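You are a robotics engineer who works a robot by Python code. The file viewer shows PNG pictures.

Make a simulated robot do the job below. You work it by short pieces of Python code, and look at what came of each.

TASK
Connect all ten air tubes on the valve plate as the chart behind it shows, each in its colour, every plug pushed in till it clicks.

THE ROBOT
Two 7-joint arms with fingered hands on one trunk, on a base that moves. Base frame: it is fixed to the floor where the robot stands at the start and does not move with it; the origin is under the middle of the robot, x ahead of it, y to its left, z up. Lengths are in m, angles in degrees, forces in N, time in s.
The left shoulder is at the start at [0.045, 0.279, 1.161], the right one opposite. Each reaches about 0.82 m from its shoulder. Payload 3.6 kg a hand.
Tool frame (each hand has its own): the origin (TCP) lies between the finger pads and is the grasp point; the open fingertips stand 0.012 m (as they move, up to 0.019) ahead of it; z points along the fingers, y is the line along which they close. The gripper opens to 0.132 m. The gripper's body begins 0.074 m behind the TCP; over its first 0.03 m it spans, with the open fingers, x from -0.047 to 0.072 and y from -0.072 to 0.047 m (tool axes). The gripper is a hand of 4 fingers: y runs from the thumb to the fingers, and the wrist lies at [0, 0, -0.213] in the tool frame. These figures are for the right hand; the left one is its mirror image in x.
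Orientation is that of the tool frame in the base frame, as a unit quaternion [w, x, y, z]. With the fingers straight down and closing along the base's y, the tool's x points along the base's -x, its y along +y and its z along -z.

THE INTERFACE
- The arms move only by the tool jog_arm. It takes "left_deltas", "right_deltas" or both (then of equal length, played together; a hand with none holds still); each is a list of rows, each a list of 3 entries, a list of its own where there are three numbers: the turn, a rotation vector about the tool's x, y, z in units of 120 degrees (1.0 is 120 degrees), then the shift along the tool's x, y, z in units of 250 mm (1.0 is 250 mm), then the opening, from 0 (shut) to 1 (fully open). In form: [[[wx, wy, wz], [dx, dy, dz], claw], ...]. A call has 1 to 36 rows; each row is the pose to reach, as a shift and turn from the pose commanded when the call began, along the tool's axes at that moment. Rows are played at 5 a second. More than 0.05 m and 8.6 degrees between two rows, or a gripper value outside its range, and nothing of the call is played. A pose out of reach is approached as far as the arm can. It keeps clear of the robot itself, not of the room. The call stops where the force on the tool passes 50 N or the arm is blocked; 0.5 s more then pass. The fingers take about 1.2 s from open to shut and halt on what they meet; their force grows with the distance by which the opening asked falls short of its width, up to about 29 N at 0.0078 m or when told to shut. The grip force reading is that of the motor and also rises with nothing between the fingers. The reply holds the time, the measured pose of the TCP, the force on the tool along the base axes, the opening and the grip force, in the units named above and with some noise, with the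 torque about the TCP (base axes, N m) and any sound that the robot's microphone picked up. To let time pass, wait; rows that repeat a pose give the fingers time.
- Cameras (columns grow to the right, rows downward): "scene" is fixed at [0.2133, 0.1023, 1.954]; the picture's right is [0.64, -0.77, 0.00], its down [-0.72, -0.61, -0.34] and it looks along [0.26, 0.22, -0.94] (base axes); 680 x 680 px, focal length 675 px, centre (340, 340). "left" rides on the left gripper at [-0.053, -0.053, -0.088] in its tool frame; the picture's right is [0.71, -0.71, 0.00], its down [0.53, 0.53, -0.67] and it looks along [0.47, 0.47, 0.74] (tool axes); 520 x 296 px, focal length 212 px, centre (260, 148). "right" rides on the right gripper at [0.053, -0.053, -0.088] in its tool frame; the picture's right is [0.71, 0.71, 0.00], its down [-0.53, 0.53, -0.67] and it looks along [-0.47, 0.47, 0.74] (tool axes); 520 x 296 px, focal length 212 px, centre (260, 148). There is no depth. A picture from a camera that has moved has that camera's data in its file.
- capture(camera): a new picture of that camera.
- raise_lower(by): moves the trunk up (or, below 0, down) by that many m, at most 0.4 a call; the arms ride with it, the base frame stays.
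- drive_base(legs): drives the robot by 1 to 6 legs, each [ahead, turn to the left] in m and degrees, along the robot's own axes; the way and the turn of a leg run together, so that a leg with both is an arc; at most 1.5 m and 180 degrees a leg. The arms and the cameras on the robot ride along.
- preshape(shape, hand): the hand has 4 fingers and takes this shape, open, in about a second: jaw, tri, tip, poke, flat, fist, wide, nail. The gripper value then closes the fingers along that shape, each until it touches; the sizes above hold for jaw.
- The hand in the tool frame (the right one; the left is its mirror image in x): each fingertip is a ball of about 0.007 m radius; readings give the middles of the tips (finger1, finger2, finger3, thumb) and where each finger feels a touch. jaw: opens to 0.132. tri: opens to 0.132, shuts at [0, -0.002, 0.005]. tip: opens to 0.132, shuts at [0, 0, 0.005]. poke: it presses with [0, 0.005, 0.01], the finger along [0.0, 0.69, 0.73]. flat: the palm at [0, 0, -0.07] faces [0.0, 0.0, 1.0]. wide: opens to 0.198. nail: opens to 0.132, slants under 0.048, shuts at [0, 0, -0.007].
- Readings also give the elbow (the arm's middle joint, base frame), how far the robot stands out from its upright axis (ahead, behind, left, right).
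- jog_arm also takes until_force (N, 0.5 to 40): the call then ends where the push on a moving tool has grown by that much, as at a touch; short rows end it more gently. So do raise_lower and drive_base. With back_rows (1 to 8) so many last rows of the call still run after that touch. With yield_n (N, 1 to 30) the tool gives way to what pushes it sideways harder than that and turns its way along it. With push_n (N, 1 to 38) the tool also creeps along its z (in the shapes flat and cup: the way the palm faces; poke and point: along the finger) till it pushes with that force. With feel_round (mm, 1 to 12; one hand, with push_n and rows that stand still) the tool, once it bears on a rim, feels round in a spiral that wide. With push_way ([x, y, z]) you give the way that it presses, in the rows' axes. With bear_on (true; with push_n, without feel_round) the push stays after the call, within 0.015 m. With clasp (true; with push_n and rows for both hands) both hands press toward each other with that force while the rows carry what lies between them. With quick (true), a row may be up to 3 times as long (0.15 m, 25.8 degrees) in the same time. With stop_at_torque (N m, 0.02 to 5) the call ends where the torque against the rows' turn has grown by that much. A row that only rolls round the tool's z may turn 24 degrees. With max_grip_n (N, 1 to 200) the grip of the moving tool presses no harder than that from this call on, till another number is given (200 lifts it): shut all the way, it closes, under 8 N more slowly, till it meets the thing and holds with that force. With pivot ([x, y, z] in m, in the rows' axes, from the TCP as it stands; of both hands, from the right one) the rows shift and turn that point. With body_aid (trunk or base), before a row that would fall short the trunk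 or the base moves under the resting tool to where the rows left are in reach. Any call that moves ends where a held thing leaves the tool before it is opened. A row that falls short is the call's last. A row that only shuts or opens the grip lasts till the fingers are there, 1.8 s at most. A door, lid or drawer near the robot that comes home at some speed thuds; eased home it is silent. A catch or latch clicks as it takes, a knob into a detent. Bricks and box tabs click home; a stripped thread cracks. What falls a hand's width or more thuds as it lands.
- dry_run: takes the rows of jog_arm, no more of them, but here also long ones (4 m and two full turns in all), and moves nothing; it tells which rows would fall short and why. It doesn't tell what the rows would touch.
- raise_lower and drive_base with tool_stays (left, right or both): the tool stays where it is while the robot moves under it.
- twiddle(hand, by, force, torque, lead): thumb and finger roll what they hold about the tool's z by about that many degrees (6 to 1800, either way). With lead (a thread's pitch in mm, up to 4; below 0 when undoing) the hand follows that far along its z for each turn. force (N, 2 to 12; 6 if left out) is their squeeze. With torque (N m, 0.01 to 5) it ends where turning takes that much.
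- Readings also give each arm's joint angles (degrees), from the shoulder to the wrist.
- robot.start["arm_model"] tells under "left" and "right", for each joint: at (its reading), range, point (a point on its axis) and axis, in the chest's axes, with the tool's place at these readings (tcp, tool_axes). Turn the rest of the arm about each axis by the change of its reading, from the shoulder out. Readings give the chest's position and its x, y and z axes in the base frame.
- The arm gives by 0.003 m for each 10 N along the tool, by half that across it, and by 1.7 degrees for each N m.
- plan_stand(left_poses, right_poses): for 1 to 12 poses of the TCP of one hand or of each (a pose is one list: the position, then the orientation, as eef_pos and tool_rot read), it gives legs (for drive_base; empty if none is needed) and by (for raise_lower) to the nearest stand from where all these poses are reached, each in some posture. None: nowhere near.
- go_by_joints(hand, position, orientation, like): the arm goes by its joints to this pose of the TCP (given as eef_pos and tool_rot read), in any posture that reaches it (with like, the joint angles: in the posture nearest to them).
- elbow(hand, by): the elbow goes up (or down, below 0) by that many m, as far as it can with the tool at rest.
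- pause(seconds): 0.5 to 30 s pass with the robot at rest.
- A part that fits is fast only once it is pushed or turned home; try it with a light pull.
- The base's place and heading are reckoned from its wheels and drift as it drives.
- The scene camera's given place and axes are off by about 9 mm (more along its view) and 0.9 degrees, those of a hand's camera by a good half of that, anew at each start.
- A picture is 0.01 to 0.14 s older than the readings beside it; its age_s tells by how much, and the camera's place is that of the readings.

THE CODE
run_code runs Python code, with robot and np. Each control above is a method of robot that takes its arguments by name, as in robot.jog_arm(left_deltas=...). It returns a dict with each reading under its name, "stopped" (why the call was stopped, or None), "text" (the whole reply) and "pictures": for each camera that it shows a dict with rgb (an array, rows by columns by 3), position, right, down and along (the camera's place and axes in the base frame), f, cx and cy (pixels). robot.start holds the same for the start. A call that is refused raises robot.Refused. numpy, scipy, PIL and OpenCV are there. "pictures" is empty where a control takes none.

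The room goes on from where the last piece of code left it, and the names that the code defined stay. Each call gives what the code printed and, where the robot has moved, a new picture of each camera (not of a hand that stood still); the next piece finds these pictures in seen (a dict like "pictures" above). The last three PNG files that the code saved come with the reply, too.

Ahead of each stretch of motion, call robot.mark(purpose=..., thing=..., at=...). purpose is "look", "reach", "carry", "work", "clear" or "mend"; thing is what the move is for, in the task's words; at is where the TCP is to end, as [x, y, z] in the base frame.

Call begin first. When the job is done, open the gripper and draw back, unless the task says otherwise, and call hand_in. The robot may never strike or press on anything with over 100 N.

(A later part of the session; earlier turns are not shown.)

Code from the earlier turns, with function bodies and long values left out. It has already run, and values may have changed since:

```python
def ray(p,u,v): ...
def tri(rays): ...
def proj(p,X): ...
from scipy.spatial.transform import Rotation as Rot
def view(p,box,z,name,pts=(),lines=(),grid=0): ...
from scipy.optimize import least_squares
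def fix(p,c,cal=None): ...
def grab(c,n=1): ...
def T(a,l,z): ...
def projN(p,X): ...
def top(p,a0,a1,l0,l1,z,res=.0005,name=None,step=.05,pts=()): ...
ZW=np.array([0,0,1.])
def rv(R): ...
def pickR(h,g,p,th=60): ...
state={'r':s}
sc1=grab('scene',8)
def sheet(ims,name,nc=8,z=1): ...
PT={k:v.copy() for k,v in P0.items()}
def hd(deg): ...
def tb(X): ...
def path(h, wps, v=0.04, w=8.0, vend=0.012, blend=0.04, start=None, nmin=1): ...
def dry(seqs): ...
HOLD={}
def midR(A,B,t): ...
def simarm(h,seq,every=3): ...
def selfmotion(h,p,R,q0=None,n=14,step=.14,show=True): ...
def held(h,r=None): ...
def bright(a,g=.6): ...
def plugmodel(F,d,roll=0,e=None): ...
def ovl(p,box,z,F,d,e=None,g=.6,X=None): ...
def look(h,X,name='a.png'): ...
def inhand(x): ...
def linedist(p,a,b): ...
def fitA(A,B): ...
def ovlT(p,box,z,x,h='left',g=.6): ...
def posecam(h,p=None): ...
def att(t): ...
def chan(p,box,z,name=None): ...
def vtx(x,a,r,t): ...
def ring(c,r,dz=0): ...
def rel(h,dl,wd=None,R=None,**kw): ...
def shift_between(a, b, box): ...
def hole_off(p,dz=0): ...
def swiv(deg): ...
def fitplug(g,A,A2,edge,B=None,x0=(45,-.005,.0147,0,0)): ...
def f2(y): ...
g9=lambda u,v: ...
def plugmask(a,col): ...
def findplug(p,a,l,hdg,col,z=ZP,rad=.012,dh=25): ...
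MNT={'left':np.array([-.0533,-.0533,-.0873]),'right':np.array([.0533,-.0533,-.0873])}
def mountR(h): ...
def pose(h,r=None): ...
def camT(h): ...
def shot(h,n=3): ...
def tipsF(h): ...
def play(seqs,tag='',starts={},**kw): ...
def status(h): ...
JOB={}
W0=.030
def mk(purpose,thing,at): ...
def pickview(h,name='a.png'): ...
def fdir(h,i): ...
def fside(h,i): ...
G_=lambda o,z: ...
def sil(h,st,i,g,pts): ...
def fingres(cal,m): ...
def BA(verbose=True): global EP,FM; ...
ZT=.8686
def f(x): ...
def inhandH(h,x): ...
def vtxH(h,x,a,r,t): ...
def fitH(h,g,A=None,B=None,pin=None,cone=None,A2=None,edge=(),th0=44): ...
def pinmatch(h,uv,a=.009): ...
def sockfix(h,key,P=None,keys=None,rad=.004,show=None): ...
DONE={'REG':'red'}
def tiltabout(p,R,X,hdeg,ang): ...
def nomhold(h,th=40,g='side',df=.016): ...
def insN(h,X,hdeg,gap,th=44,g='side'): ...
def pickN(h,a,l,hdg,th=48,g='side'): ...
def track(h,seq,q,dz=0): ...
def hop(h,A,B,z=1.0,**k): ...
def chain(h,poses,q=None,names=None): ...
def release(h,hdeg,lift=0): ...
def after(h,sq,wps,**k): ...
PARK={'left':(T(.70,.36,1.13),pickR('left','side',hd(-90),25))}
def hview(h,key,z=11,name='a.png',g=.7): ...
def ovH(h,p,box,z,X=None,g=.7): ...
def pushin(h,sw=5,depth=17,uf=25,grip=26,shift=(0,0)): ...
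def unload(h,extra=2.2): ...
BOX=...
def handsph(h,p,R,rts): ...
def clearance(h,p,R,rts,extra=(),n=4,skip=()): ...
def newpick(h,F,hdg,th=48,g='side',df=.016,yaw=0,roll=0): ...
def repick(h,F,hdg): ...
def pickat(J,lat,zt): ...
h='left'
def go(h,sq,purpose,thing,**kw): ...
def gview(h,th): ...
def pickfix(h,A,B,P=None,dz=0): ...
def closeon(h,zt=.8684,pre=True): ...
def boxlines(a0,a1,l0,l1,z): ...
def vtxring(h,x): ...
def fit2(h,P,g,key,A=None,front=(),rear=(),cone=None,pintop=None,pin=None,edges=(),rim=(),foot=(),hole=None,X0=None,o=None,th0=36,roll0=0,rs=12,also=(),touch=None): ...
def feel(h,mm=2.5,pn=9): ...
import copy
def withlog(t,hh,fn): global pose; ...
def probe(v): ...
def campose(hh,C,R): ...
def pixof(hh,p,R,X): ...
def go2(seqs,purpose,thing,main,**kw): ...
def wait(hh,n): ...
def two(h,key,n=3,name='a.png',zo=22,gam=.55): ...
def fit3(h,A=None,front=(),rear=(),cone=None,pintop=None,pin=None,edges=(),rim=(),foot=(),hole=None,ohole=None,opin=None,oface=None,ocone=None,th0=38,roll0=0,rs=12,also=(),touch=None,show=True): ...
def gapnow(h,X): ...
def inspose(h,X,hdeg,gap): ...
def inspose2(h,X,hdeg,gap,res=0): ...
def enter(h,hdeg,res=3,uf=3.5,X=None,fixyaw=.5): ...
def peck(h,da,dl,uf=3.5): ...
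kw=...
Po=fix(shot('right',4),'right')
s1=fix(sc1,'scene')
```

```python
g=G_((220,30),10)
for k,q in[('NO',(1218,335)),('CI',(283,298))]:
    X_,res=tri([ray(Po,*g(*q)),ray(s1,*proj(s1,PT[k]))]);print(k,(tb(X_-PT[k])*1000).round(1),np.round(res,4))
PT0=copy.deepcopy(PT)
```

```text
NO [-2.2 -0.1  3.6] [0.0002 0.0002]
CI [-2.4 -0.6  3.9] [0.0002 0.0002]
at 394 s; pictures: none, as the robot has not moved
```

```python
import inspect
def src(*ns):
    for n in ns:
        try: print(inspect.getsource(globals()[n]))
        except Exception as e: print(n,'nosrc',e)
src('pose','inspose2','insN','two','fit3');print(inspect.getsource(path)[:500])
```

```text
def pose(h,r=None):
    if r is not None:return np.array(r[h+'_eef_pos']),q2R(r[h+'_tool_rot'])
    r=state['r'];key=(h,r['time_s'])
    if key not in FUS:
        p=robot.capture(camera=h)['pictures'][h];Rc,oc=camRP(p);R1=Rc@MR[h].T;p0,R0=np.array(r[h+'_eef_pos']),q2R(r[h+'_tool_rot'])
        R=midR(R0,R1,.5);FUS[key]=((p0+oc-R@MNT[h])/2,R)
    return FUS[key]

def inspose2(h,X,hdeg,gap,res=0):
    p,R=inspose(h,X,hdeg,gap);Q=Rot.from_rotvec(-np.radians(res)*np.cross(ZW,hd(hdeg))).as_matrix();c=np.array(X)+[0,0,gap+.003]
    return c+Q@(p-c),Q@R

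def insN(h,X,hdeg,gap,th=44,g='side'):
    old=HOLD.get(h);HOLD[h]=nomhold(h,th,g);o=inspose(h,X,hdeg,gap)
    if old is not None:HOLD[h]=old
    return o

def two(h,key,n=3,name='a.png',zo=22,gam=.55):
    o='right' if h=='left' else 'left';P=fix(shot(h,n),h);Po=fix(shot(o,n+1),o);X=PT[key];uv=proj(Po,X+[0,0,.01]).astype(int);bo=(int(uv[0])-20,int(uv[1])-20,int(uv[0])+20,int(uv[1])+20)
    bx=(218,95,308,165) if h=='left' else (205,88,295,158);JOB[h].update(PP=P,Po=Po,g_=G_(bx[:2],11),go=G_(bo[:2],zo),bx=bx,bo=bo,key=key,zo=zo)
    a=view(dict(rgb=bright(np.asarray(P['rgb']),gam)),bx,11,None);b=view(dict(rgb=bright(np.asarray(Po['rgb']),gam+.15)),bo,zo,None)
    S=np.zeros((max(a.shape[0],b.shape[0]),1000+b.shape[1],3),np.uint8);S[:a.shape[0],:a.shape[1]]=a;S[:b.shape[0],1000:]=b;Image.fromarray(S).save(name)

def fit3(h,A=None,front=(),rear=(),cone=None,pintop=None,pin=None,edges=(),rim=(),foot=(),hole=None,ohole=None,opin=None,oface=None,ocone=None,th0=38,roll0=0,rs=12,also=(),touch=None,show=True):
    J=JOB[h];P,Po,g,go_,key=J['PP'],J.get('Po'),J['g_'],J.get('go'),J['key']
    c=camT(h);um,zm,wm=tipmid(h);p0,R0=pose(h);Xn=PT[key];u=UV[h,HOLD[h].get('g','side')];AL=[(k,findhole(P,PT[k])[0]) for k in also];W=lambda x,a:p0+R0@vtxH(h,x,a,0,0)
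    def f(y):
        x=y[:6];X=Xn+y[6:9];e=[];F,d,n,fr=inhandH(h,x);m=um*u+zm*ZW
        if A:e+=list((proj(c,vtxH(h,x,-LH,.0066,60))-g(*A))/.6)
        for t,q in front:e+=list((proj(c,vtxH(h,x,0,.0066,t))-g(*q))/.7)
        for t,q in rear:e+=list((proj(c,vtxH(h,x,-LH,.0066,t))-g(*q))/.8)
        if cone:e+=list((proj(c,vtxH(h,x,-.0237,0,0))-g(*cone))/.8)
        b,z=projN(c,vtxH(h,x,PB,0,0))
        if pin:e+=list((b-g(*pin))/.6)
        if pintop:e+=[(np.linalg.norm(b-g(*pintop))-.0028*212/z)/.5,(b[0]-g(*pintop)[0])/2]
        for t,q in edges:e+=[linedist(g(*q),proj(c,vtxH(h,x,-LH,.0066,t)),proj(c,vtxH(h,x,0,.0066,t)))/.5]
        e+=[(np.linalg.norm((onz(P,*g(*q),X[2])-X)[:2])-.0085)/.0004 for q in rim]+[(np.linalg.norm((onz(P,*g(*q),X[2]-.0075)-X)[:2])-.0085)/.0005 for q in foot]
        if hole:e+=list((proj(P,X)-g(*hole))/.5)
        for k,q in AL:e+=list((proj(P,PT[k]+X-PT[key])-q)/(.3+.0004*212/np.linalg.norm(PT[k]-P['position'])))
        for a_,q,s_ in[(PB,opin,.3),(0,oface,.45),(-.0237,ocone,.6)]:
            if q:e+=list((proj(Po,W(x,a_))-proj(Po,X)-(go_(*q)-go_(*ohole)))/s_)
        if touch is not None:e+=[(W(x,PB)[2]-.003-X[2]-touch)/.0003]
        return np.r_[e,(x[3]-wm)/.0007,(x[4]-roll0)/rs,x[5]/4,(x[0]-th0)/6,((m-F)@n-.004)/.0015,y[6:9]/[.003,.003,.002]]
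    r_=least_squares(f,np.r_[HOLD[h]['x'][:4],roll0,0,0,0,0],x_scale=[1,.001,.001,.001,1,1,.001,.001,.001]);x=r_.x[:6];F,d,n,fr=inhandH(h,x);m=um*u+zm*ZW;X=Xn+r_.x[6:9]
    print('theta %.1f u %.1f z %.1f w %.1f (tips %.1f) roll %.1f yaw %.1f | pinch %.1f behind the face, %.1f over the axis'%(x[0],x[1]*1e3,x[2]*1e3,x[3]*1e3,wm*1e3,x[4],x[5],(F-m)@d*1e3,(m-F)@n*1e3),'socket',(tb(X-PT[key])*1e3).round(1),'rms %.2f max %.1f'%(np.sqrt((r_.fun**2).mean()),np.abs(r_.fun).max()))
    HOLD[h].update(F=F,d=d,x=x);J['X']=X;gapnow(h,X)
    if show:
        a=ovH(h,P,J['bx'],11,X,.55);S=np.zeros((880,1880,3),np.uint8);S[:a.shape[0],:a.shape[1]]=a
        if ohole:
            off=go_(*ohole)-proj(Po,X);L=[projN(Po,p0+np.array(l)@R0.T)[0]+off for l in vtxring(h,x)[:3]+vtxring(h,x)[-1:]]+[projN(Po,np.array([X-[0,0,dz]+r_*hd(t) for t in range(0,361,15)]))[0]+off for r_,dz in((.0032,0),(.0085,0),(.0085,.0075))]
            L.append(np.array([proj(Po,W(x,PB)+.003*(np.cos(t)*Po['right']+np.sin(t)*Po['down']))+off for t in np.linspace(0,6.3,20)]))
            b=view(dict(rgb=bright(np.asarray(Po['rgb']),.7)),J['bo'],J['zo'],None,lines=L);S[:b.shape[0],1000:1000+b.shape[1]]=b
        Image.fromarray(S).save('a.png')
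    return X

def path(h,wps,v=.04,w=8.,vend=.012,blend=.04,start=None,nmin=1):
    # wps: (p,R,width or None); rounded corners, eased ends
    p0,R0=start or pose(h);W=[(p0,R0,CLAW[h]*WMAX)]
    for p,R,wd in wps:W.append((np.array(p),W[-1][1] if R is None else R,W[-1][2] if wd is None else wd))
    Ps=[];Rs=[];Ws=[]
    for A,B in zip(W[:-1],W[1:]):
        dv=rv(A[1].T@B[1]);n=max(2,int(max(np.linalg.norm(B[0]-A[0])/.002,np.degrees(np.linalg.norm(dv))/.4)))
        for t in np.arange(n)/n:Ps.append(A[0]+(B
at 394 s; pictures: none, as the robot has not moved
```

```python
for k in ('GI','GO','CO','CI','NO','NI'):PT[k]=PT0[k]+T(-.0022,-.0004,.0036)
for b in('gate','clamp','nest'):BOX[b]=BOX[b][:4]+(.902,)
sc=fix(grab('scene',8),'scene')
top(sc,.38,.98,-.25,.70,.875,res=.0006,name='a.png')
F1,h1,v1=findplug(sc,.507,.20,90,'black');F2,h2,v2=findplug(sc,.51,-.15,270,'black')
sheet([v1,v2],'b.png',2)
status('left');status('right');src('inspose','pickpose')
```

```text
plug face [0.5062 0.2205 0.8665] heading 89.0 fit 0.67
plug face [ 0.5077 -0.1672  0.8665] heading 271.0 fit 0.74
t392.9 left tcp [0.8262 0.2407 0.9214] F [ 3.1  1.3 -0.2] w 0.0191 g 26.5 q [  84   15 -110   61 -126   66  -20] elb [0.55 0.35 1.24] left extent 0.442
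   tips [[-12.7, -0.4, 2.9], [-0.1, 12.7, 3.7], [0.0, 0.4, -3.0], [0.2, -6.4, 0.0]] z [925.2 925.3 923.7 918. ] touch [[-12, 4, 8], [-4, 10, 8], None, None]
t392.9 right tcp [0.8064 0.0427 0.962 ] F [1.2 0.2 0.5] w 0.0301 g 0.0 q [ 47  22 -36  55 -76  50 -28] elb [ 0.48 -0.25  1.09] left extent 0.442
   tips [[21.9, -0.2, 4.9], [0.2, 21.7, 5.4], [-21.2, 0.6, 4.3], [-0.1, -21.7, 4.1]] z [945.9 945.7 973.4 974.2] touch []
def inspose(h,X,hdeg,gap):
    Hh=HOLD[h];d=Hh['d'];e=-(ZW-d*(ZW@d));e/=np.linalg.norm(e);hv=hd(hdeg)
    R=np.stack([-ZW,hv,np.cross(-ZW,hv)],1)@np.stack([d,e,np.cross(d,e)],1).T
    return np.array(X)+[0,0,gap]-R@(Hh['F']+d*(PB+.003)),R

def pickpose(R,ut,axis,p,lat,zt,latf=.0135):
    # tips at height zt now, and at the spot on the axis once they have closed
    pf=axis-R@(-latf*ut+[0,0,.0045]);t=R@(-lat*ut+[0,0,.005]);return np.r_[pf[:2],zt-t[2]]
at 398 s; pictures: a.png, b.png
```

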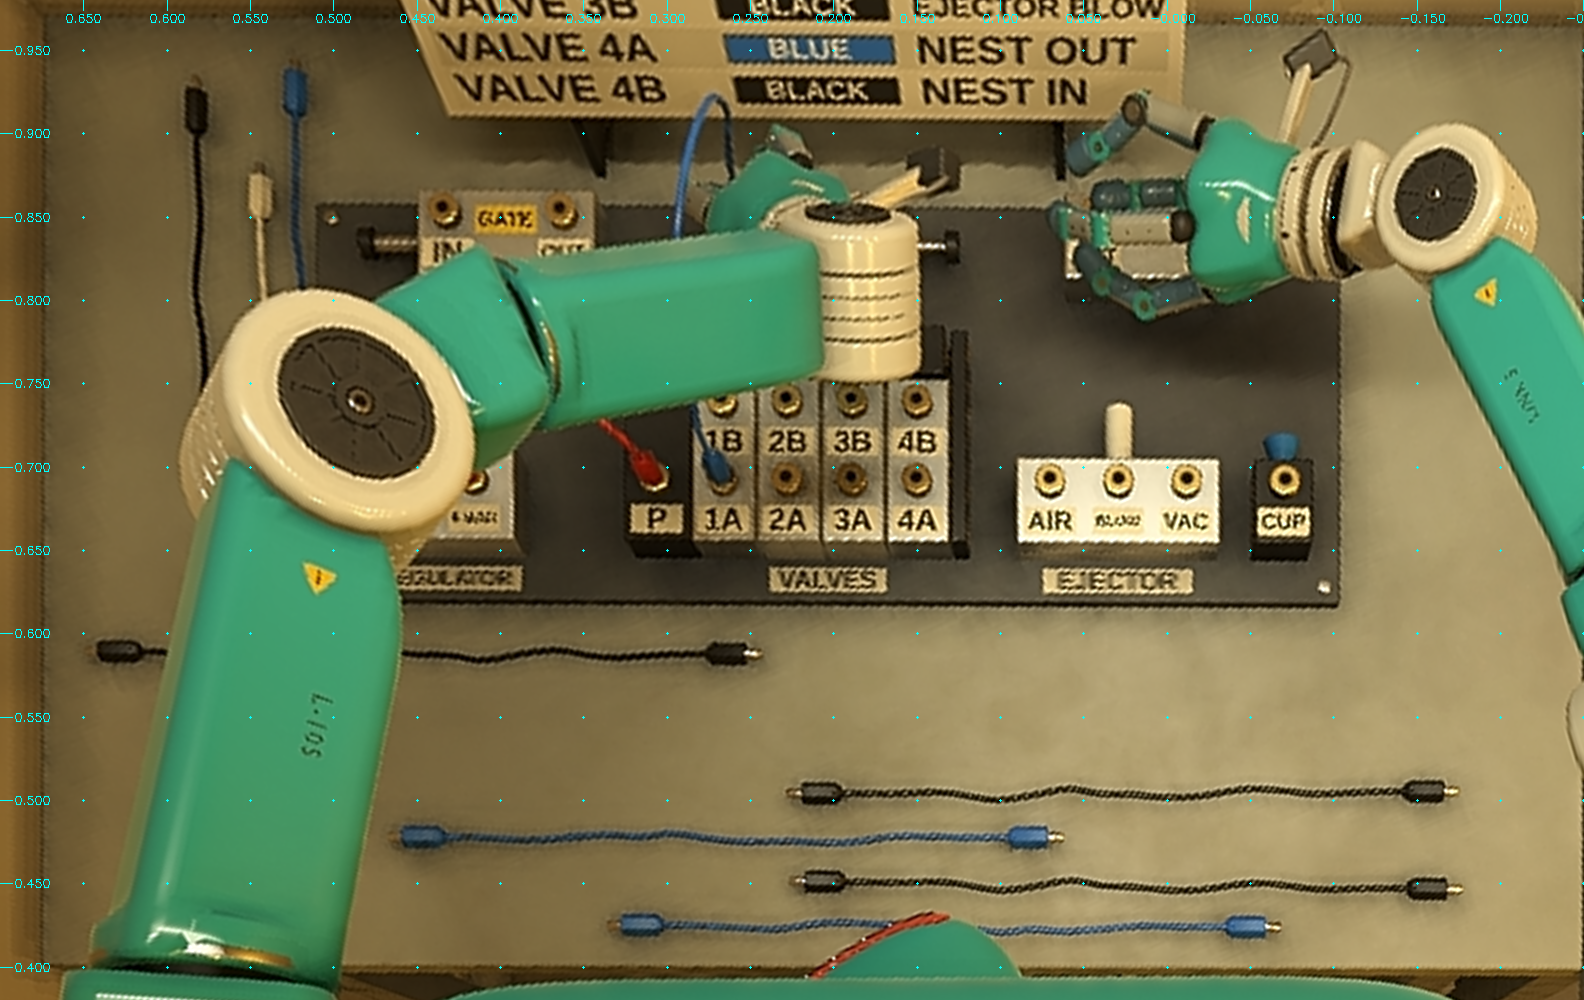

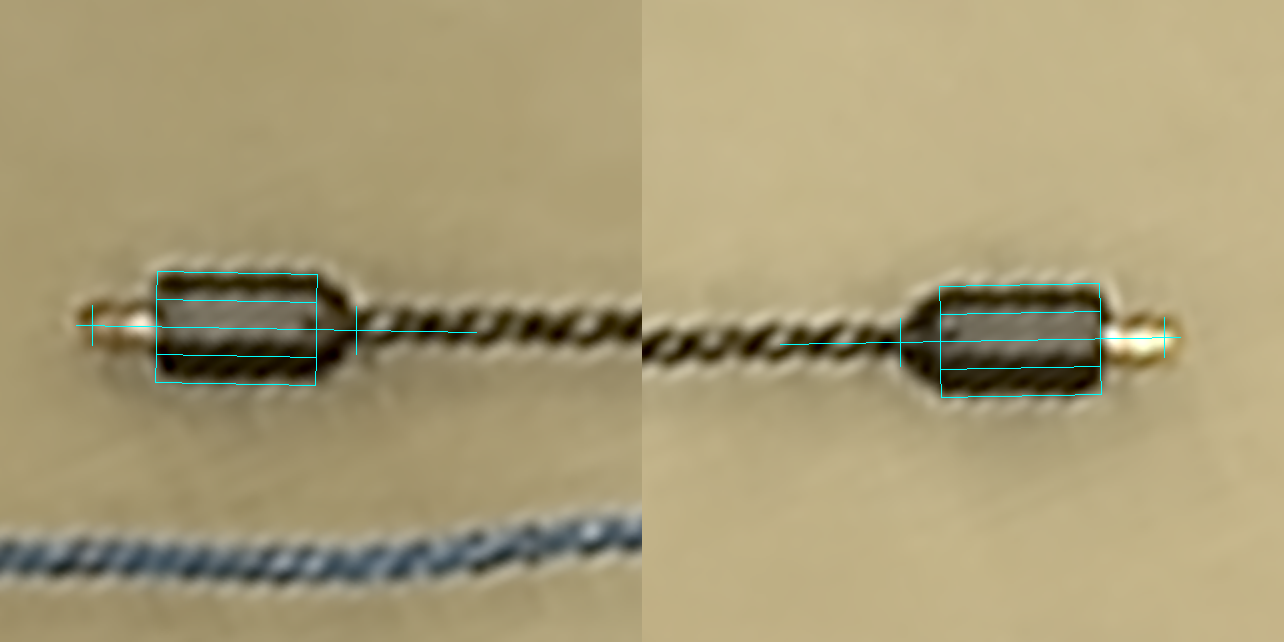

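```python
from scipy.optimize import minimize
def elast(A,dA,B,dB,L=.34,n=24,up=.12):
    # discrete elastica from A (leaving along dA) to B (arriving along -dB)
    t=np.linspace(0,1,n+1)[:,None];k=L*.75
    X0=(1-t)**3*A+3*(1-t)**2*t*(A+dA*k*.7)+3*(1-t)*t**2*(B+dB*k*.7)+t**3*B;ds=L/n
    def f(x):
        X=np.vstack([A-dA*ds,A,x.reshape(-1,3),B,B-dB*ds]);D=np.diff(X,axis=0)
        return np.r_[(np.diff(D,axis=0)/ds).ravel(),(np.linalg.norm(D[1:-1],axis=1)/ds-1)*30,np.minimum(X[2:-2,2]-.8625,0)*300]
    o=least_squares(f,X0[1:-1].ravel(),x_scale=.01,max_nfev=60);return np.vstack([A,o.x.reshape(-1,3),B])
ARCH={}
def addarch(k1,k2):ARCH[k1,k2]=elast(PT[k1]+[0,0,.0237],ZW,PT[k2]+[0,0,.0237],ZW)
addarch('REG','P');addarch('A1','CO')
for k,X in ARCH.items():print(k,'top',tb(X[X[:,2].argmax()]).round(3))
def archclear(h,p,R,rts=[.02]*4,elbow=None,skip=()):
    S=handsph(h,p,R,rts);S+=[('bracket',p+R@(MNT[h]*t+np.array([0,0,-.15])*(1-t)),.008) for t in(.5,.75)]
    if elbow is not None:w=p+R@[0,0,-.213];S+=[('forearm',w+(elbow-w)*t,.045) for t in np.linspace(0,1,8)]
    C=np.array([s_[1] for s_ in S]);r_=np.array([s_[2] for s_ in S]);out=[]
    for k,X in ARCH.items():
        if k in skip:continue
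        XX=np.vstack([X,(X[1:]+X[:-1])/2]);D=np.linalg.norm(C[:,None]-XX[None],axis=2)-r_[:,None]-.002;i,j=np.unravel_index(D.argmin(),D.shape);out.append(('-'.join(k),round(float(D[i,j]*1000)),S[i][0]))
    return sorted(out,key=lambda z:z[1])
Pr=fix(shot('right',3),'right')
view(sc,(150,60,560,420),3,'a.png',lines=[projN(sc,X)[0] for X in ARCH.values()])
view(Pr,(0,0,520,296),3,'b.png',lines=[projN(Pr,X)[0] for X in ARCH.values()])
for hh in(215,225,232,240,250,260):
    p,R=insN('right',PT['B1'],hh,-.011,41);print(hh,clearance('right',p,R,[.013,.013,.004,.006],skip=('B1',),n=3),archclear('right',p,R,[.013,.013,.004,.006]),'cam',tb(p+R@MNT['right']).round(3))
```

```text
('REG', 'P') top [0.682 0.354 1.069]
('A1', 'CO') top [0.757 0.255 1.061]
215 [('A1', -9.2, 'f4.1.5'), ('B2', 4.4, 'f3.1.0'), ('valve', 5.5, 'f4.1.0')] [('A1-CO', -10, 'f1.2.5'), ('REG-P', 15, 'f1.2.0')] cam [0.619 0.278 0.975]
225 [('A1', -2.4, 'f4.1.2'), ('B2', 0.2, 'f3.1.0'), ('valve', 5.5, 'f4.1.0')] [('A1-CO', -6, 'f1.2.2'), ('REG-P', 19, 'f1.2.0')] cam [0.618 0.259 0.975]
232 [('B2', -1.1, 'f3.1.0'), ('A1', 2.7, 'f4.1.2'), ('A2', 3.2, 'f4.1.8')] [('A1-CO', -4, 'f1.2.2'), ('REG-P', 23, 'f1.2.0')] cam [0.619 0.245 0.975]
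240 [('B2', -1.1, 'f3.1.0'), ('A2', 1.1, 'f4.1.8'), ('valve', 5.5, 'f4.1.0')] [('A1-CO', 0, 'f1.2.0'), ('REG-P', 28, 'f1.2.0')] cam [0.623 0.23  0.975]
250 [('B2', -1.1, 'f3.1.0'), ('A2', 1.0, 'f4.1.5'), ('coil', 5.4, 'f3.1.2')] [('A1-CO', 2, 'f1.2.0'), ('REG-P', 34, 'f1.1.8')] cam [0.63  0.213 0.975]
260 [('B2', -0.7, 'f3.1.0'), ('coil', 1.4, 'f3.1.0'), ('A2', 3.3, 'f4.1.8')] [('A1-CO', 7, 'f1.2.0'), ('REG-P', 38, 'f1.1.0')] cam [0.64  0.196 0.975]
at 400 s; pictures: a.png, b.png
```

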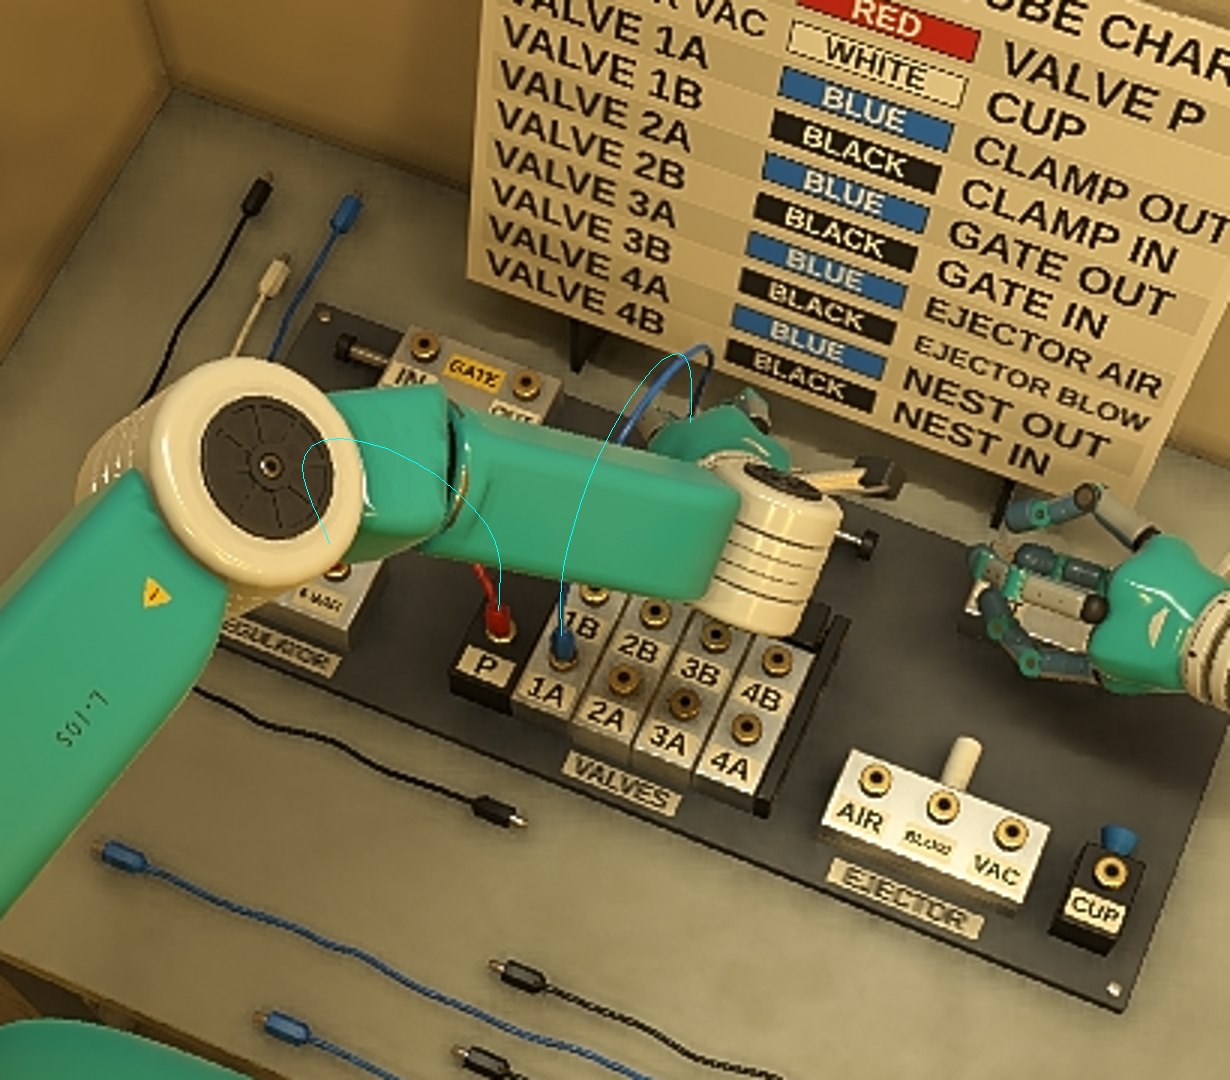

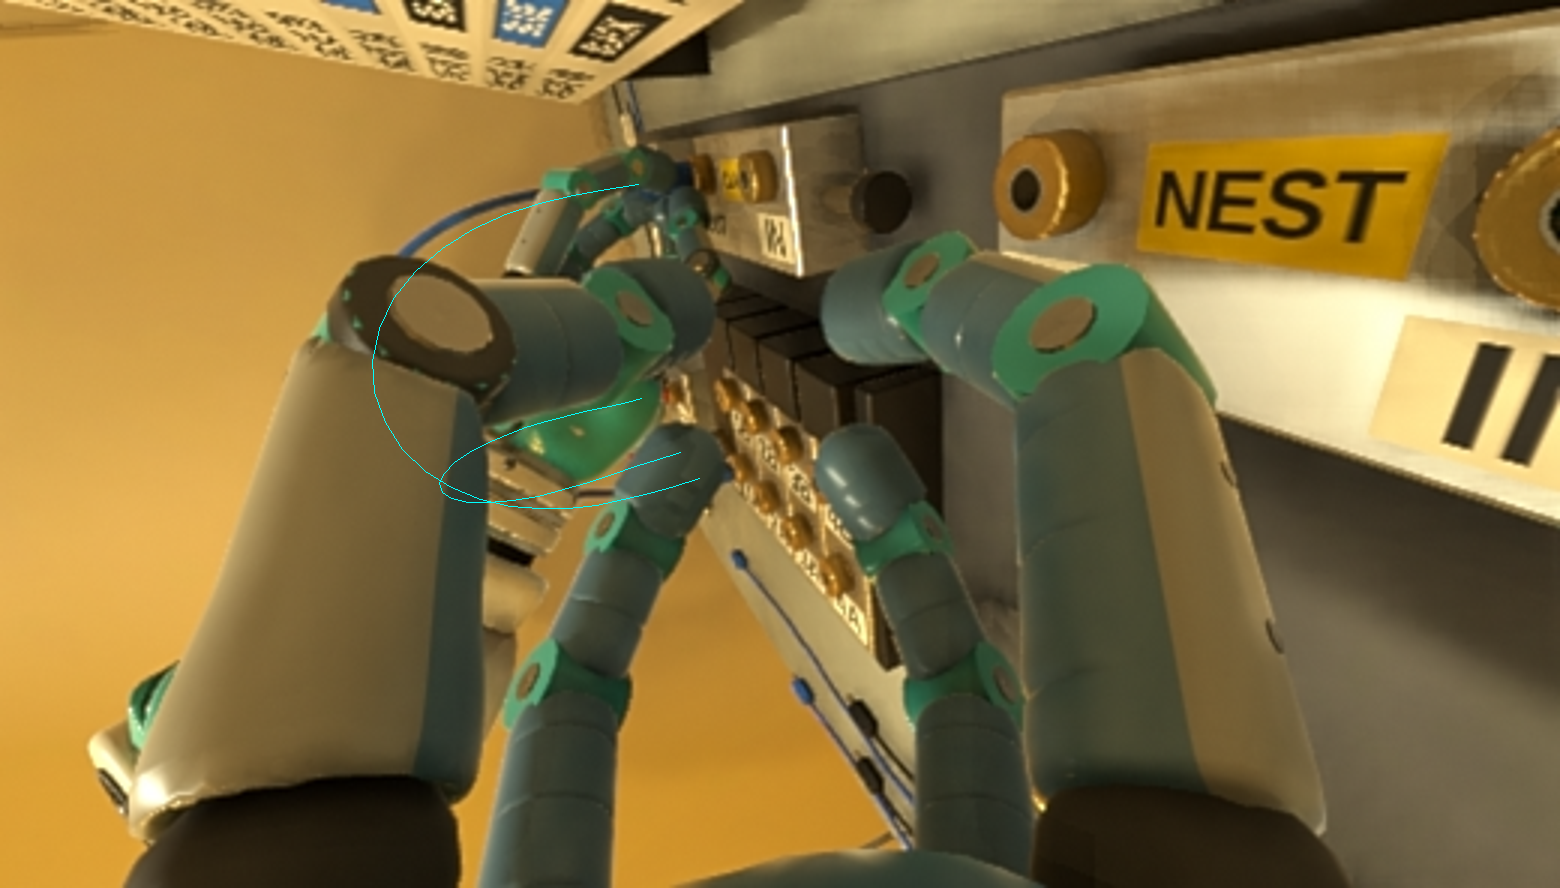

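```python
for hh in(224,228,232,236):
    HOLD['right']=nomhold('right',41);p,R=inspose2('right',PT['B1'],hh,-.011,7);print(hh,clearance('right',p,R,[.013,.013,.004,.006],skip=('B1',),n=4),archclear('right',p,R,[.013,.013,.004,.006]))
def segclear(C,X,S,t1=1.):
    c=np.array([s_[1] for s_ in S]);r_=np.array([s_[2] for s_ in S]);v=X-C;t=np.clip((c-C)@v/(v@v),0,t1);return (np.linalg.norm(c-C-t[:,None]*v,axis=1)-r_).min()
def viewsearch(o,X,act,Rnear,N=6000,top_=8,seed=0,dmax=.26,wrot=.0006,q0=None,rts=[.0219]*4,hmin=0,hmax=360,zmin=.97,pnear=None):
    h='right' if o=='left' else 'left';rg=np.random.default_rng(seed);SA=handsph(h,*act,[.013,.013,.004,.006]);own=(act[0]+act[1]@MNT[h]-X)[:2];own/=np.linalg.norm(own);c=camT(o)
    SA2=SA+[('w',act[0]+act[1]@(MNT[h]*t+np.array([0,0,-.15])*(1-t)),.008) for t in(.5,.75)];CA=np.array([s_[1] for s_ in SA2]);rA=np.array([s_[2] for s_ in SA2])
    S0=[s_ for s_ in handsph(o,np.zeros(3),np.eye(3),rts)];S0n=[s_ for s_ in S0 if s_[0]!='cam'];c0=np.array([s_[1] for s_ in S0]);r0=np.array([s_[2] for s_ in S0]);cand=[];Xp=X+[0,0,.006]
    for i in range(N):
        az=rg.uniform(hmin,hmax);el=np.radians(rg.uniform(18,55));dd=rg.uniform(.12,dmax);C=X+dd*(np.cos(el)*hd(az)+np.sin(el)*ZW)
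        if C[2]<zmin:continue
        sn=abs(np.cross(own,hd(az)[:2]))
        if sn<.6:continue
        R=Rot.from_rotvec(rg.normal(size=3)*np.radians(28)).as_matrix()@Rnear[rg.integers(len(Rnear))];p=C-R@MNT[o];Xt=R.T@(Xp-p);uv,z=projN(c,Xt)
        if z<0 or not(25<uv[0]<495 and 25<uv[1]<271):continue
        if segclear(c['position'],Xt,S0n)<.006 or segclear(C,Xp,SA2,1)<.002:continue
        W=p+c0@R.T
        if (W[:,2]-r0).min()<.93:continue
        if (np.linalg.norm(W[:,None]-CA[None],axis=2)-r0[:,None]-rA[None]).min()<.035:continue
        rot=min(np.degrees(np.linalg.norm(rv(R.T@Q))) for Q in Rnear);cand.append((z/sn/np.cos(el)**.5+wrot*rot+(0 if pnear is None else .15*np.linalg.norm(p-pnear)),p,R,az,el,dd,uv,rot))
    cand.sort(key=lambda z:z[0]);out=[];q0=np.array(state['r'][o+'_joint angles']) if q0 is None else q0;p0,R0=pose(o)
    for cst,p,R,az,el,dd,uv,rot in cand[:400]:
        cl=clearance(o,p,R,rts,n=1)[0];ac=archclear(o,p,R,rts)[0]
        if cl[1]<22 or ac[1]<12:continue
        Q,E,EL,M=track(o,[(p0+(p-p0)*t,midR(R0,R,t),0) for t in np.linspace(.15,1,7)],q0)
        if E[-1]>.001 or M[-1].min()<12 or (o=='left' and EL[-1,1]>.585):continue
        ac=archclear(o,p,R,rts,T(*EL[-1]))[0]
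        if ac[1]<8:continue
        out.append((p,R));print(len(out)-1,'cost %.3f az %.0f el %.0f d %.3f rot %.0f'%(cst,az,np.degrees(el),dd,rot),uv.round(),'tcp',tb(p).round(3),'z',tb(R[:,2]).round(2),cl,ac,Q[-1].round().astype(int),EL[-1].round(2))
        if len(out)>=top_:break
    print(len(cand),'candidates');return out
act=inspose2('right',PT['B1'],230,.008,2)
VS=viewsearch('left',PT['B1'],act,[pickR('left','side',hd(230),48),PARK['left'][1],pickR('left','side',hd(230),25)],N=30000,hmin=30,hmax=140)
```

```text
224 [('A1', -4.2, 'f4.1.5'), ('B2', 3.5, 'f3.1.0'), ('valve', 7.8, 'f4.0.0'), ('coil', 12.4, 'f2.0.0')] [('A1-CO', -7, 'f1.2.5'), ('REG-P', 17, 'f1.2.0')]
228 [('A1', -1.0, 'f4.1.5'), ('B2', 2.8, 'f3.1.0'), ('valve', 7.8, 'f4.0.0'), ('A2', 11.0, 'f4.1.8')] [('A1-CO', -5, 'f1.2.5'), ('REG-P', 18, 'f1.2.0')]
232 [('A1', 1.8, 'f4.1.2'), ('B2', 2.6, 'f3.1.0'), ('valve', 7.8, 'f4.0.0'), ('A2', 9.1, 'f4.1.8')] [('A1-CO', -3, 'f1.2.5'), ('REG-P', 19, 'f1.2.0')]
236 [('B2', 2.6, 'f3.1.0'), ('A1', 4.6, 'f4.1.2'), ('valve', 7.8, 'f4.0.0'), ('A2', 7.8, 'f4.1.8')] [('A1-CO', -1, 'f1.2.5'), ('REG-P', 21, 'f1.2.0')]
0 cost 0.226 az 115 el 42 d 0.228 rot 57 [485. 149.] tcp [0.628 0.391 0.95 ] z [ 0.27  0.26 -0.93] ('knob', 28.2, 'f1.0.5') ('REG-P', 15, 'cam') [  92   56 -117  118 -119   64   88] [0.5  0.54 1.34]
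1 cost 0.234 az 61 el 25 d 0.224 rot 37 [452. 130.] tcp [0.725 0.413 0.95 ] z [-0.4  -0.08 -0.91] ('REG', 23.6, 'f2.0.0') ('REG-P', 16, 'f2.1.0') [  79   35 -104   36  -55   89  -19] [0.54 0.46 1.25]
2 cost 0.239 az 64 el 33 d 0.247 rot 25 [468. 114.] tcp [0.732 0.434 0.965] z [-0.13 -0.05 -0.99] ('knob', 29.0, 'f2.0.5') ('REG-P', 18, 'f3.2.0') [  85   51 -108   66  -62   67  -16] [0.51 0.53 1.3 ]
3 cost 0.239 az 105 el 48 d 0.237 rot 34 [424.  55.] tcp [0.636 0.376 0.987] z [ 0.18 -0.04 -0.98] ('knob', 47.4, 'f1.0.5') ('REG-P', 14, 'f4.2.8') [  96   66 -116  116  -99   47   51] [0.47 0.58 1.37]
4 cost 0.245 az 45 el 40 d 0.188 rot 35 [493. 120.] tcp [0.755 0.392 0.944] z [-0.01  0.12 -0.99] ('chart', 36.4, 'cam') ('REG-P', 29, 'palm') [  86   43 -108   67  -76   64  -22] [0.53 0.49 1.29]
5 cost 0.253 az 122 el 46 d 0.246 rot 52 [472.  58.] tcp [0.591 0.358 0.988] z [ 0.09  0.06 -0.99] ('knob', 85.1, 'f1.1.0') ('REG-P', 37, 'cam') [  98   62 -115  122  -99   55   78] [0.48 0.56 1.37]
6 cost 0.256 az 65 el 35 d 0.200 rot 43 [266.  48.] tcp [0.725 0.322 0.997] z [-0.15 -0.67 -0.73] ('P', 61.3, 'f2.0.0') ('REG-P', 12, 'f2.3.0') [  78   52 -100   64  -26   64   -8] [0.51 0.54 1.27]
7 cost 0.259 az 46 el 34 d 0.193 rot 26 [438.  94.] tcp [0.744 0.383 0.948] z [-0.24 -0.05 -0.97] ('chart', 26.5, 'cam') ('REG-P', 32, 'f2.1.5') [  82   38 -105   50  -59   76  -33] [0.54 0.47 1.27]
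732 candidates
at 400 s; pictures: none, as the robot has not moved
```

```python
VIEWL=VS[7]
def pathcheck(h,sq,skip=(),every=1,i0=0,rts=None):
    Q,E,EL,M=track(h,sq,np.array(state['r'][h+'_joint angles']));W={}
    for i,(p,R,w) in list(enumerate(sq))[i0::every]:
        rt=rts or ([max(w/2+.007,.01)]*4 if w>0 else [.013,.013,.004,.006])
        for b,v,nm in clearance(h,p,R,rt,n=3,skip=skip)+archclear(h,p,R,rt,T(*EL[i]))[:3]:
            if b not in W or v<W[b][0]:W[b]=(v,nm,i)
    print(h,len(sq),'rows; err %.4f margin %d elbow l %.2f..%.2f'%(E.max(),M.min(),EL[:,1].min(),EL[:,1].max()),sorted([(v[0],b,v[1],v[2]) for b,v in W.items()])[:6])
pL,RL=pose('left');sqL=release('left',214)
sqL=after('left',sqL,[(T(.775,.175,1.04),midR(RL,VIEWL[1],.15),W0),(T(.77,.20,1.125),midR(RL,VIEWL[1],.45),W0),(T(.755,.35,1.115),midR(RL,VIEWL[1],.9),W0),(VIEWL[0]+[0,0,.05],VIEWL[1],W0),(VIEWL[0],VIEWL[1],W0)])
pathcheck('left',sqL,skip=('CO',),i0=2)
JOB['right']={};J=newpick('right',F1,h1);J['thing']='black tube plug for VALVE 1B';pR,RR=pose('right');ph=pickat(J,.0155,ZT+.004)
sqR=path('right',[(T(.70,.0,1.0),midR(RR,J['R'],.3),W0),(T(.54,.14,.95),J['R'],W0),(ph+[0,0,.025],J['R'],W0),(ph,J['R'],W0)])
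pathcheck('right',sqR)
```

```text
left 21 rows; err 0.0000 margin 28 elbow l 0.33..0.48 [(8, 'A1-CO', 'f2.0.0', 2), (13.4, 'clamp', 'f4.0.0', 2), (14.9, 'coil', 'f3.1.0', 2), (19.8, 'valve', 'f3.1.0', 2), (22.4, 'chart', 'cam', 14), (25, 'REG-P', 'f3.2.0', 16)]
right 14 rows; err 0.0000 margin 30 elbow l -0.33..-0.21 [(4.9, 'table', 'f1.1.0', 13), (39.2, 'nest', 'f1.1.0', 0), (41.1, 'NI', 'f1.2.0', 0), (44.8, 'NO', 'f1.0.5', 0), (50.9, 'ejector', 'f1.1.0', 6), (51.1, 'BLOW', 'f1.1.0', 5)]
at 400 s; pictures: none, as the robot has not moved
```

```python
sqR2=wait('right',5)+sqR
r=go2({'left':sqL,'right':sqR2},'reach','black tube plug for VALVE 1B','right',max_grip_n=7)
if r:status('left');pickview('right')
```

```text
left rows 21 err 0.0 margins [ 62.  38.  37.  48.  38.  29. 139.] elbow l 0.328 0.481
right rows 21 err 0.0 margins [ 91.  33.  91.  34.  30.  50. 143.] elbow l -0.332 -0.207
hands apart 0.055
t407.0 right tcp [0.5046 0.2078 0.8874] F [-0.4  0.1  0. ] w 0.0301 g 0.0 q [  34   16  -66   99 -130   48   28] elb [ 0.42 -0.23  1.03] left extent 0.554
   tips [[21.9, -0.2, 4.9], [0.2, 21.7, 5.4], [-21.2, 0.6, 4.3], [-0.1, -21.7, 4.1]] z [872.7 872.2 895.3 896.1] touch []
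t407.0 left tcp [0.7439 0.3812 0.9476] F [-0.2  0.7  0.2] w 0.0286 g 0.1 q [ 74  39 -83  51 -78  84 -29] elb [0.53 0.49 1.24] left extent 0.554
   tips [[-22.3, 0.1, 5.4], [0.5, 21.7, 5.5], [21.8, -0.5, 5.0], [0.4, -22.6, 5.9]] z [937.5 944.5 947.5 939.8] touch []
at 407 s; pictures: scene, right, left, a.png
```

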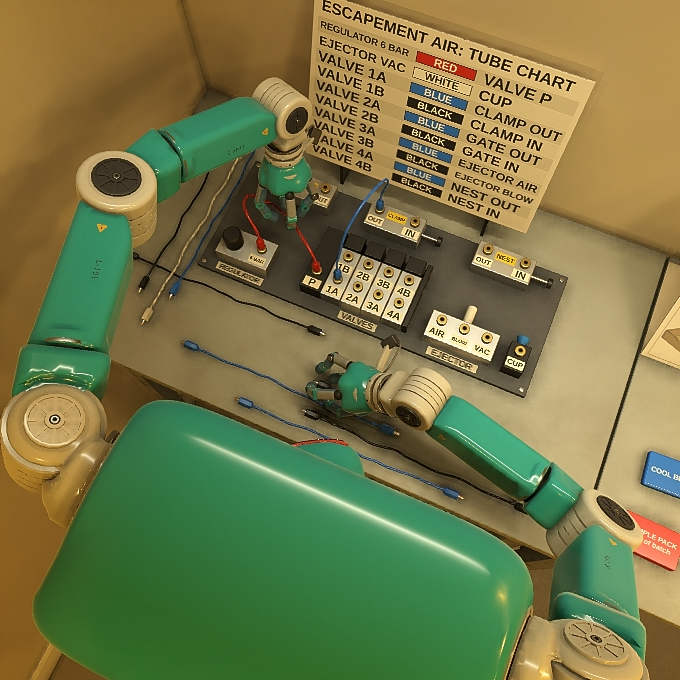

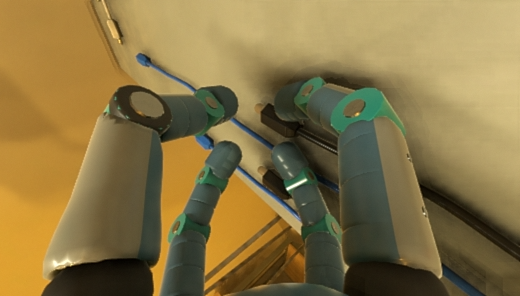

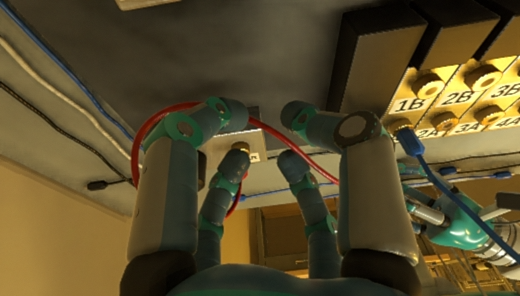

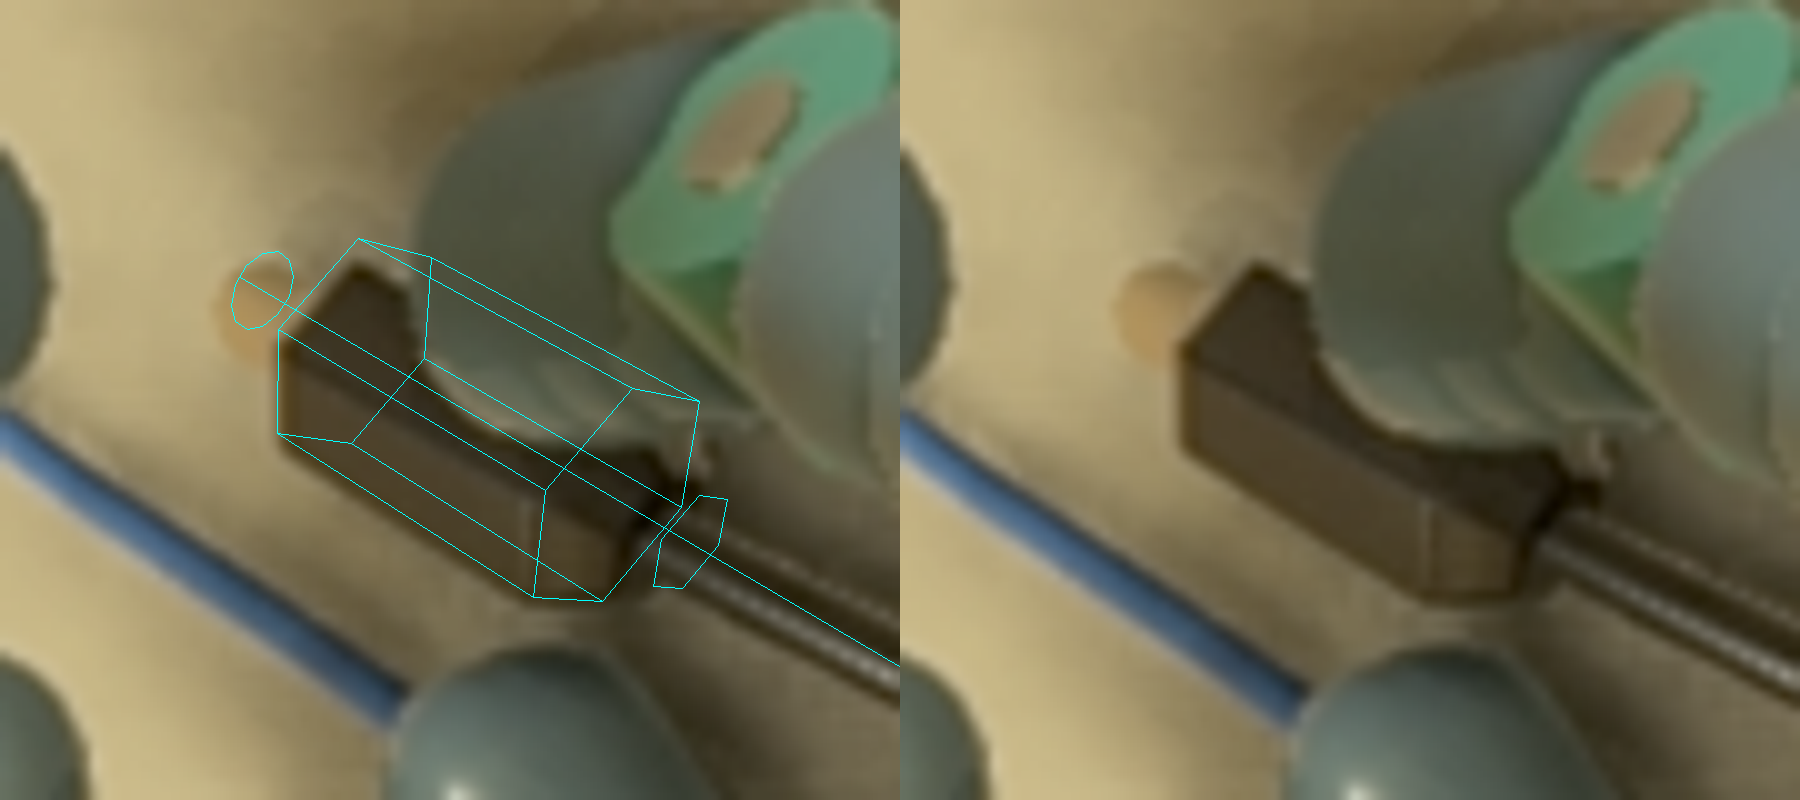

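```python
h='right';F,hg=pickfix(h,(527,603),(282,450));J=repick(h,F,hg)
mk('reach',J['thing'],pickat(J,.0106,.8683));r=closeon(h,.8683);status(h);gview(h,48)
```

```text
axial -0.2 far 1.0 yaw 1.4 [ 0.2  0.  -0.2  0.   0. ]
t413.5 right tcp [0.5055 0.2073 0.8805] F [-0.7 -1.4  3.2] w 0.0157 g 6.4 q [  35   16  -66   98 -128   47   26] elb [ 0.42 -0.23  1.03] left extent 0.554
   tips [[14.3, 1.2, 3.7], [0.3, 13.6, 5.2], [-5.0, -0.1, 0.2], [-0.6, -8.8, 2.3]] z [869.8 869.7 883.  883.9] touch [[13, 4, 9], [4, 12, 9], None, None]
at 415 s; pictures: scene, right, a.png
```

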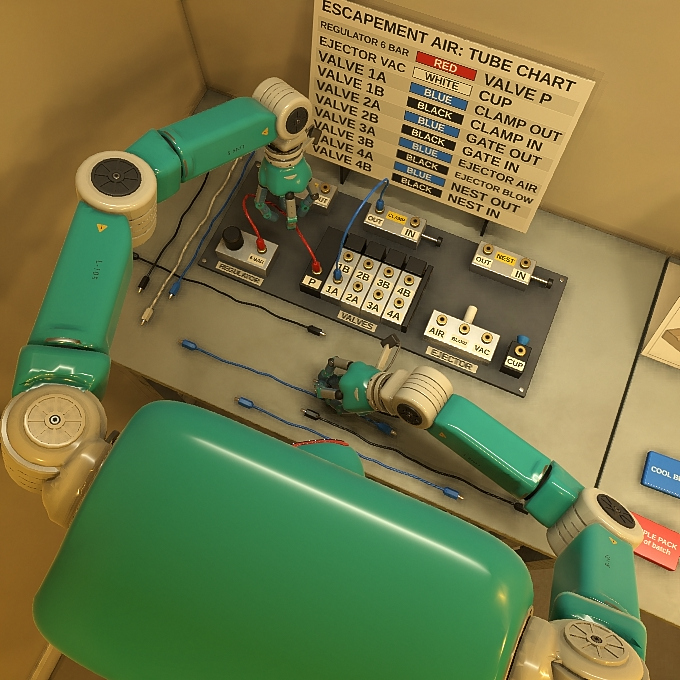

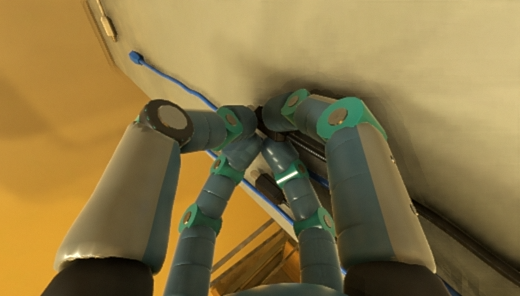

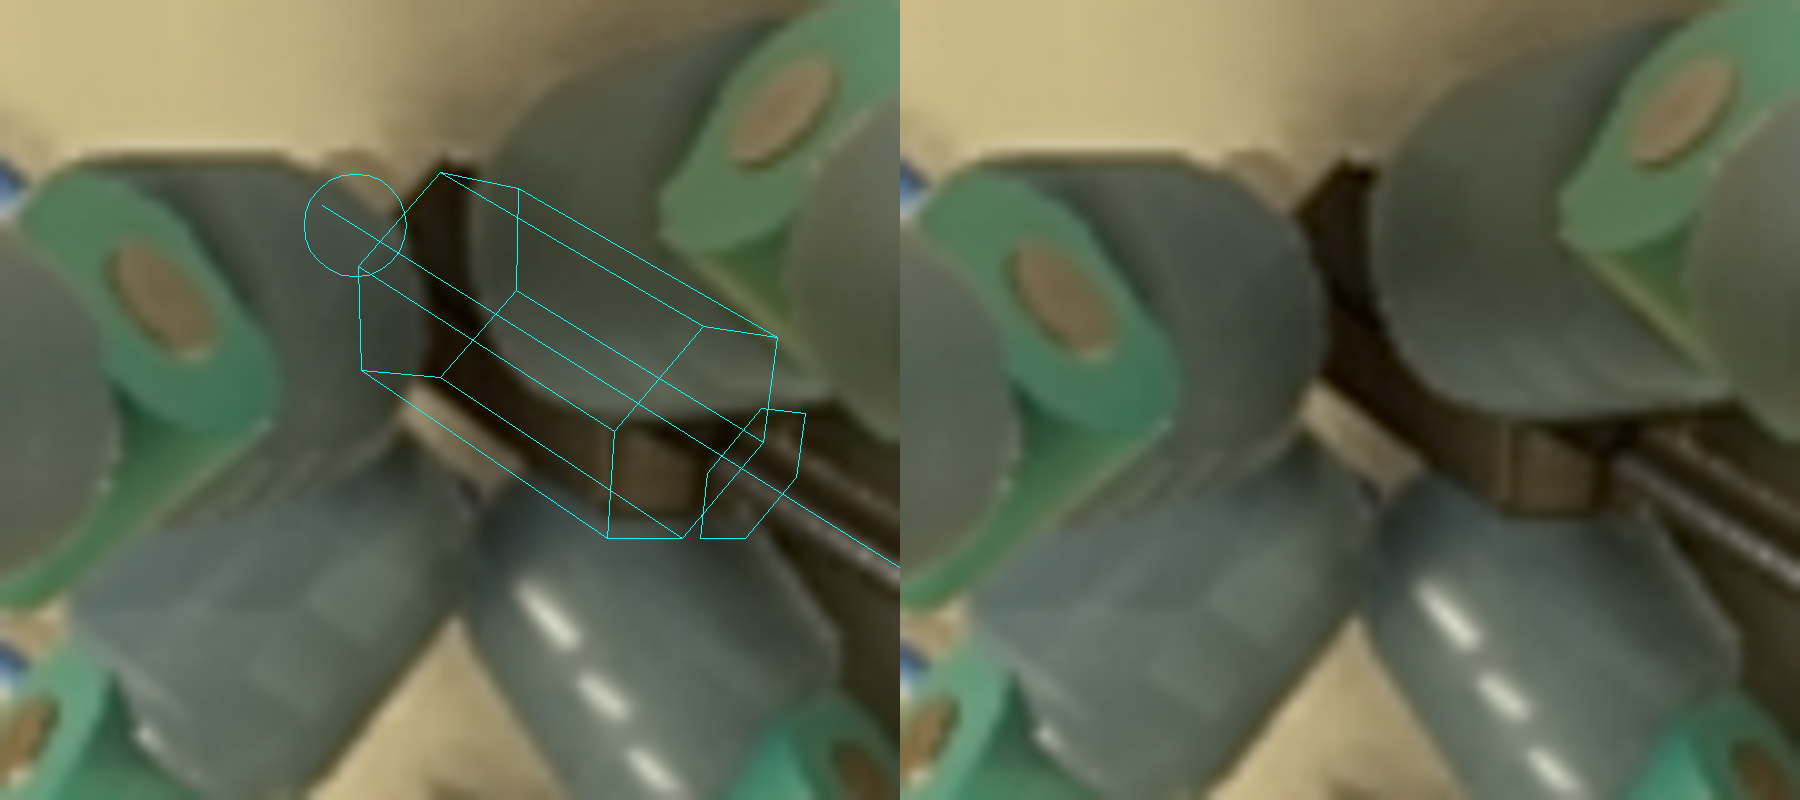

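```python
h='right';HOLD[h]=nomhold(h,41);HOLD[h]['x'][4]=0;JOB[h]['thing']='black tube plug into VALVE 1B'
p0,R0=pose(h);ph,Rh=inspose2(h,PT['B1'],233,.008,2);R250=insN(h,PT['B1'],255,.008,41)[1]
sq=path(h,[(p0+T(0,.006,.028),R0,0),(T(.508,.30,.945),midR(R0,R250,.3),0),(T(.52,.345,.965),midR(R0,R250,.68),0),(T(.585,.25,.975),R250,0),(T(.68,.20,.972),midR(R250,Rh,.7),0),(ph+T(-.003,-.012,.018),Rh,0),(ph,Rh,0)])
pathcheck(h,sq,i0=2);dry({h:sq})
def handsgap(h,sq):
    o='right' if h=='left' else 'left';po,Ro=pose(o);So=handsph(o,po,Ro,[.022]*4);w=po+Ro@[0,0,-.213];e=np.array(state['r'][o+'_elbow']);So+=[('fa',w+(e-w)*t,.05) for t in np.linspace(0,1,6)]
    Co=np.array([s_[1] for s_ in So]);ro=np.array([s_[2] for s_ in So]);m=9
    for p,R,w_ in sq:
        S=handsph(h,p,R,[.02]*4);C=np.array([s_[1] for s_ in S]);r_=np.array([s_[2] for s_ in S]);m=min(m,(np.linalg.norm(C[:,None]-Co[None],axis=2)-r_[:,None]-ro[None]).min())
    print('other hand %.3f'%m);return m
handsgap(h,sq)
```

```text
right 29 rows; err 0.0000 margin 20 elbow l -0.22..-0.09 [(-5, 'A1-CO', 'f1.2.2', 28), (3.9, 'A1', 'f4.1.2', 28), (18.6, 'B1', 'f4.0.0', 28), (19.0, 'B2', 'f3.1.0', 28), (21, 'REG-P', 'f1.2.0', 28), (37.7, 'A2', 'f4.1.0', 26)]
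every row is in reach
right fingertips at the last pose, as now bent (base frame): [[0.608, 0.465, 0.941], [0.626, 0.459, 0.939], [0.617, 0.45, 0.933], [0.607, 0.452, 0.93]]
other hand 0.068
at 417 s; pictures: scene
```

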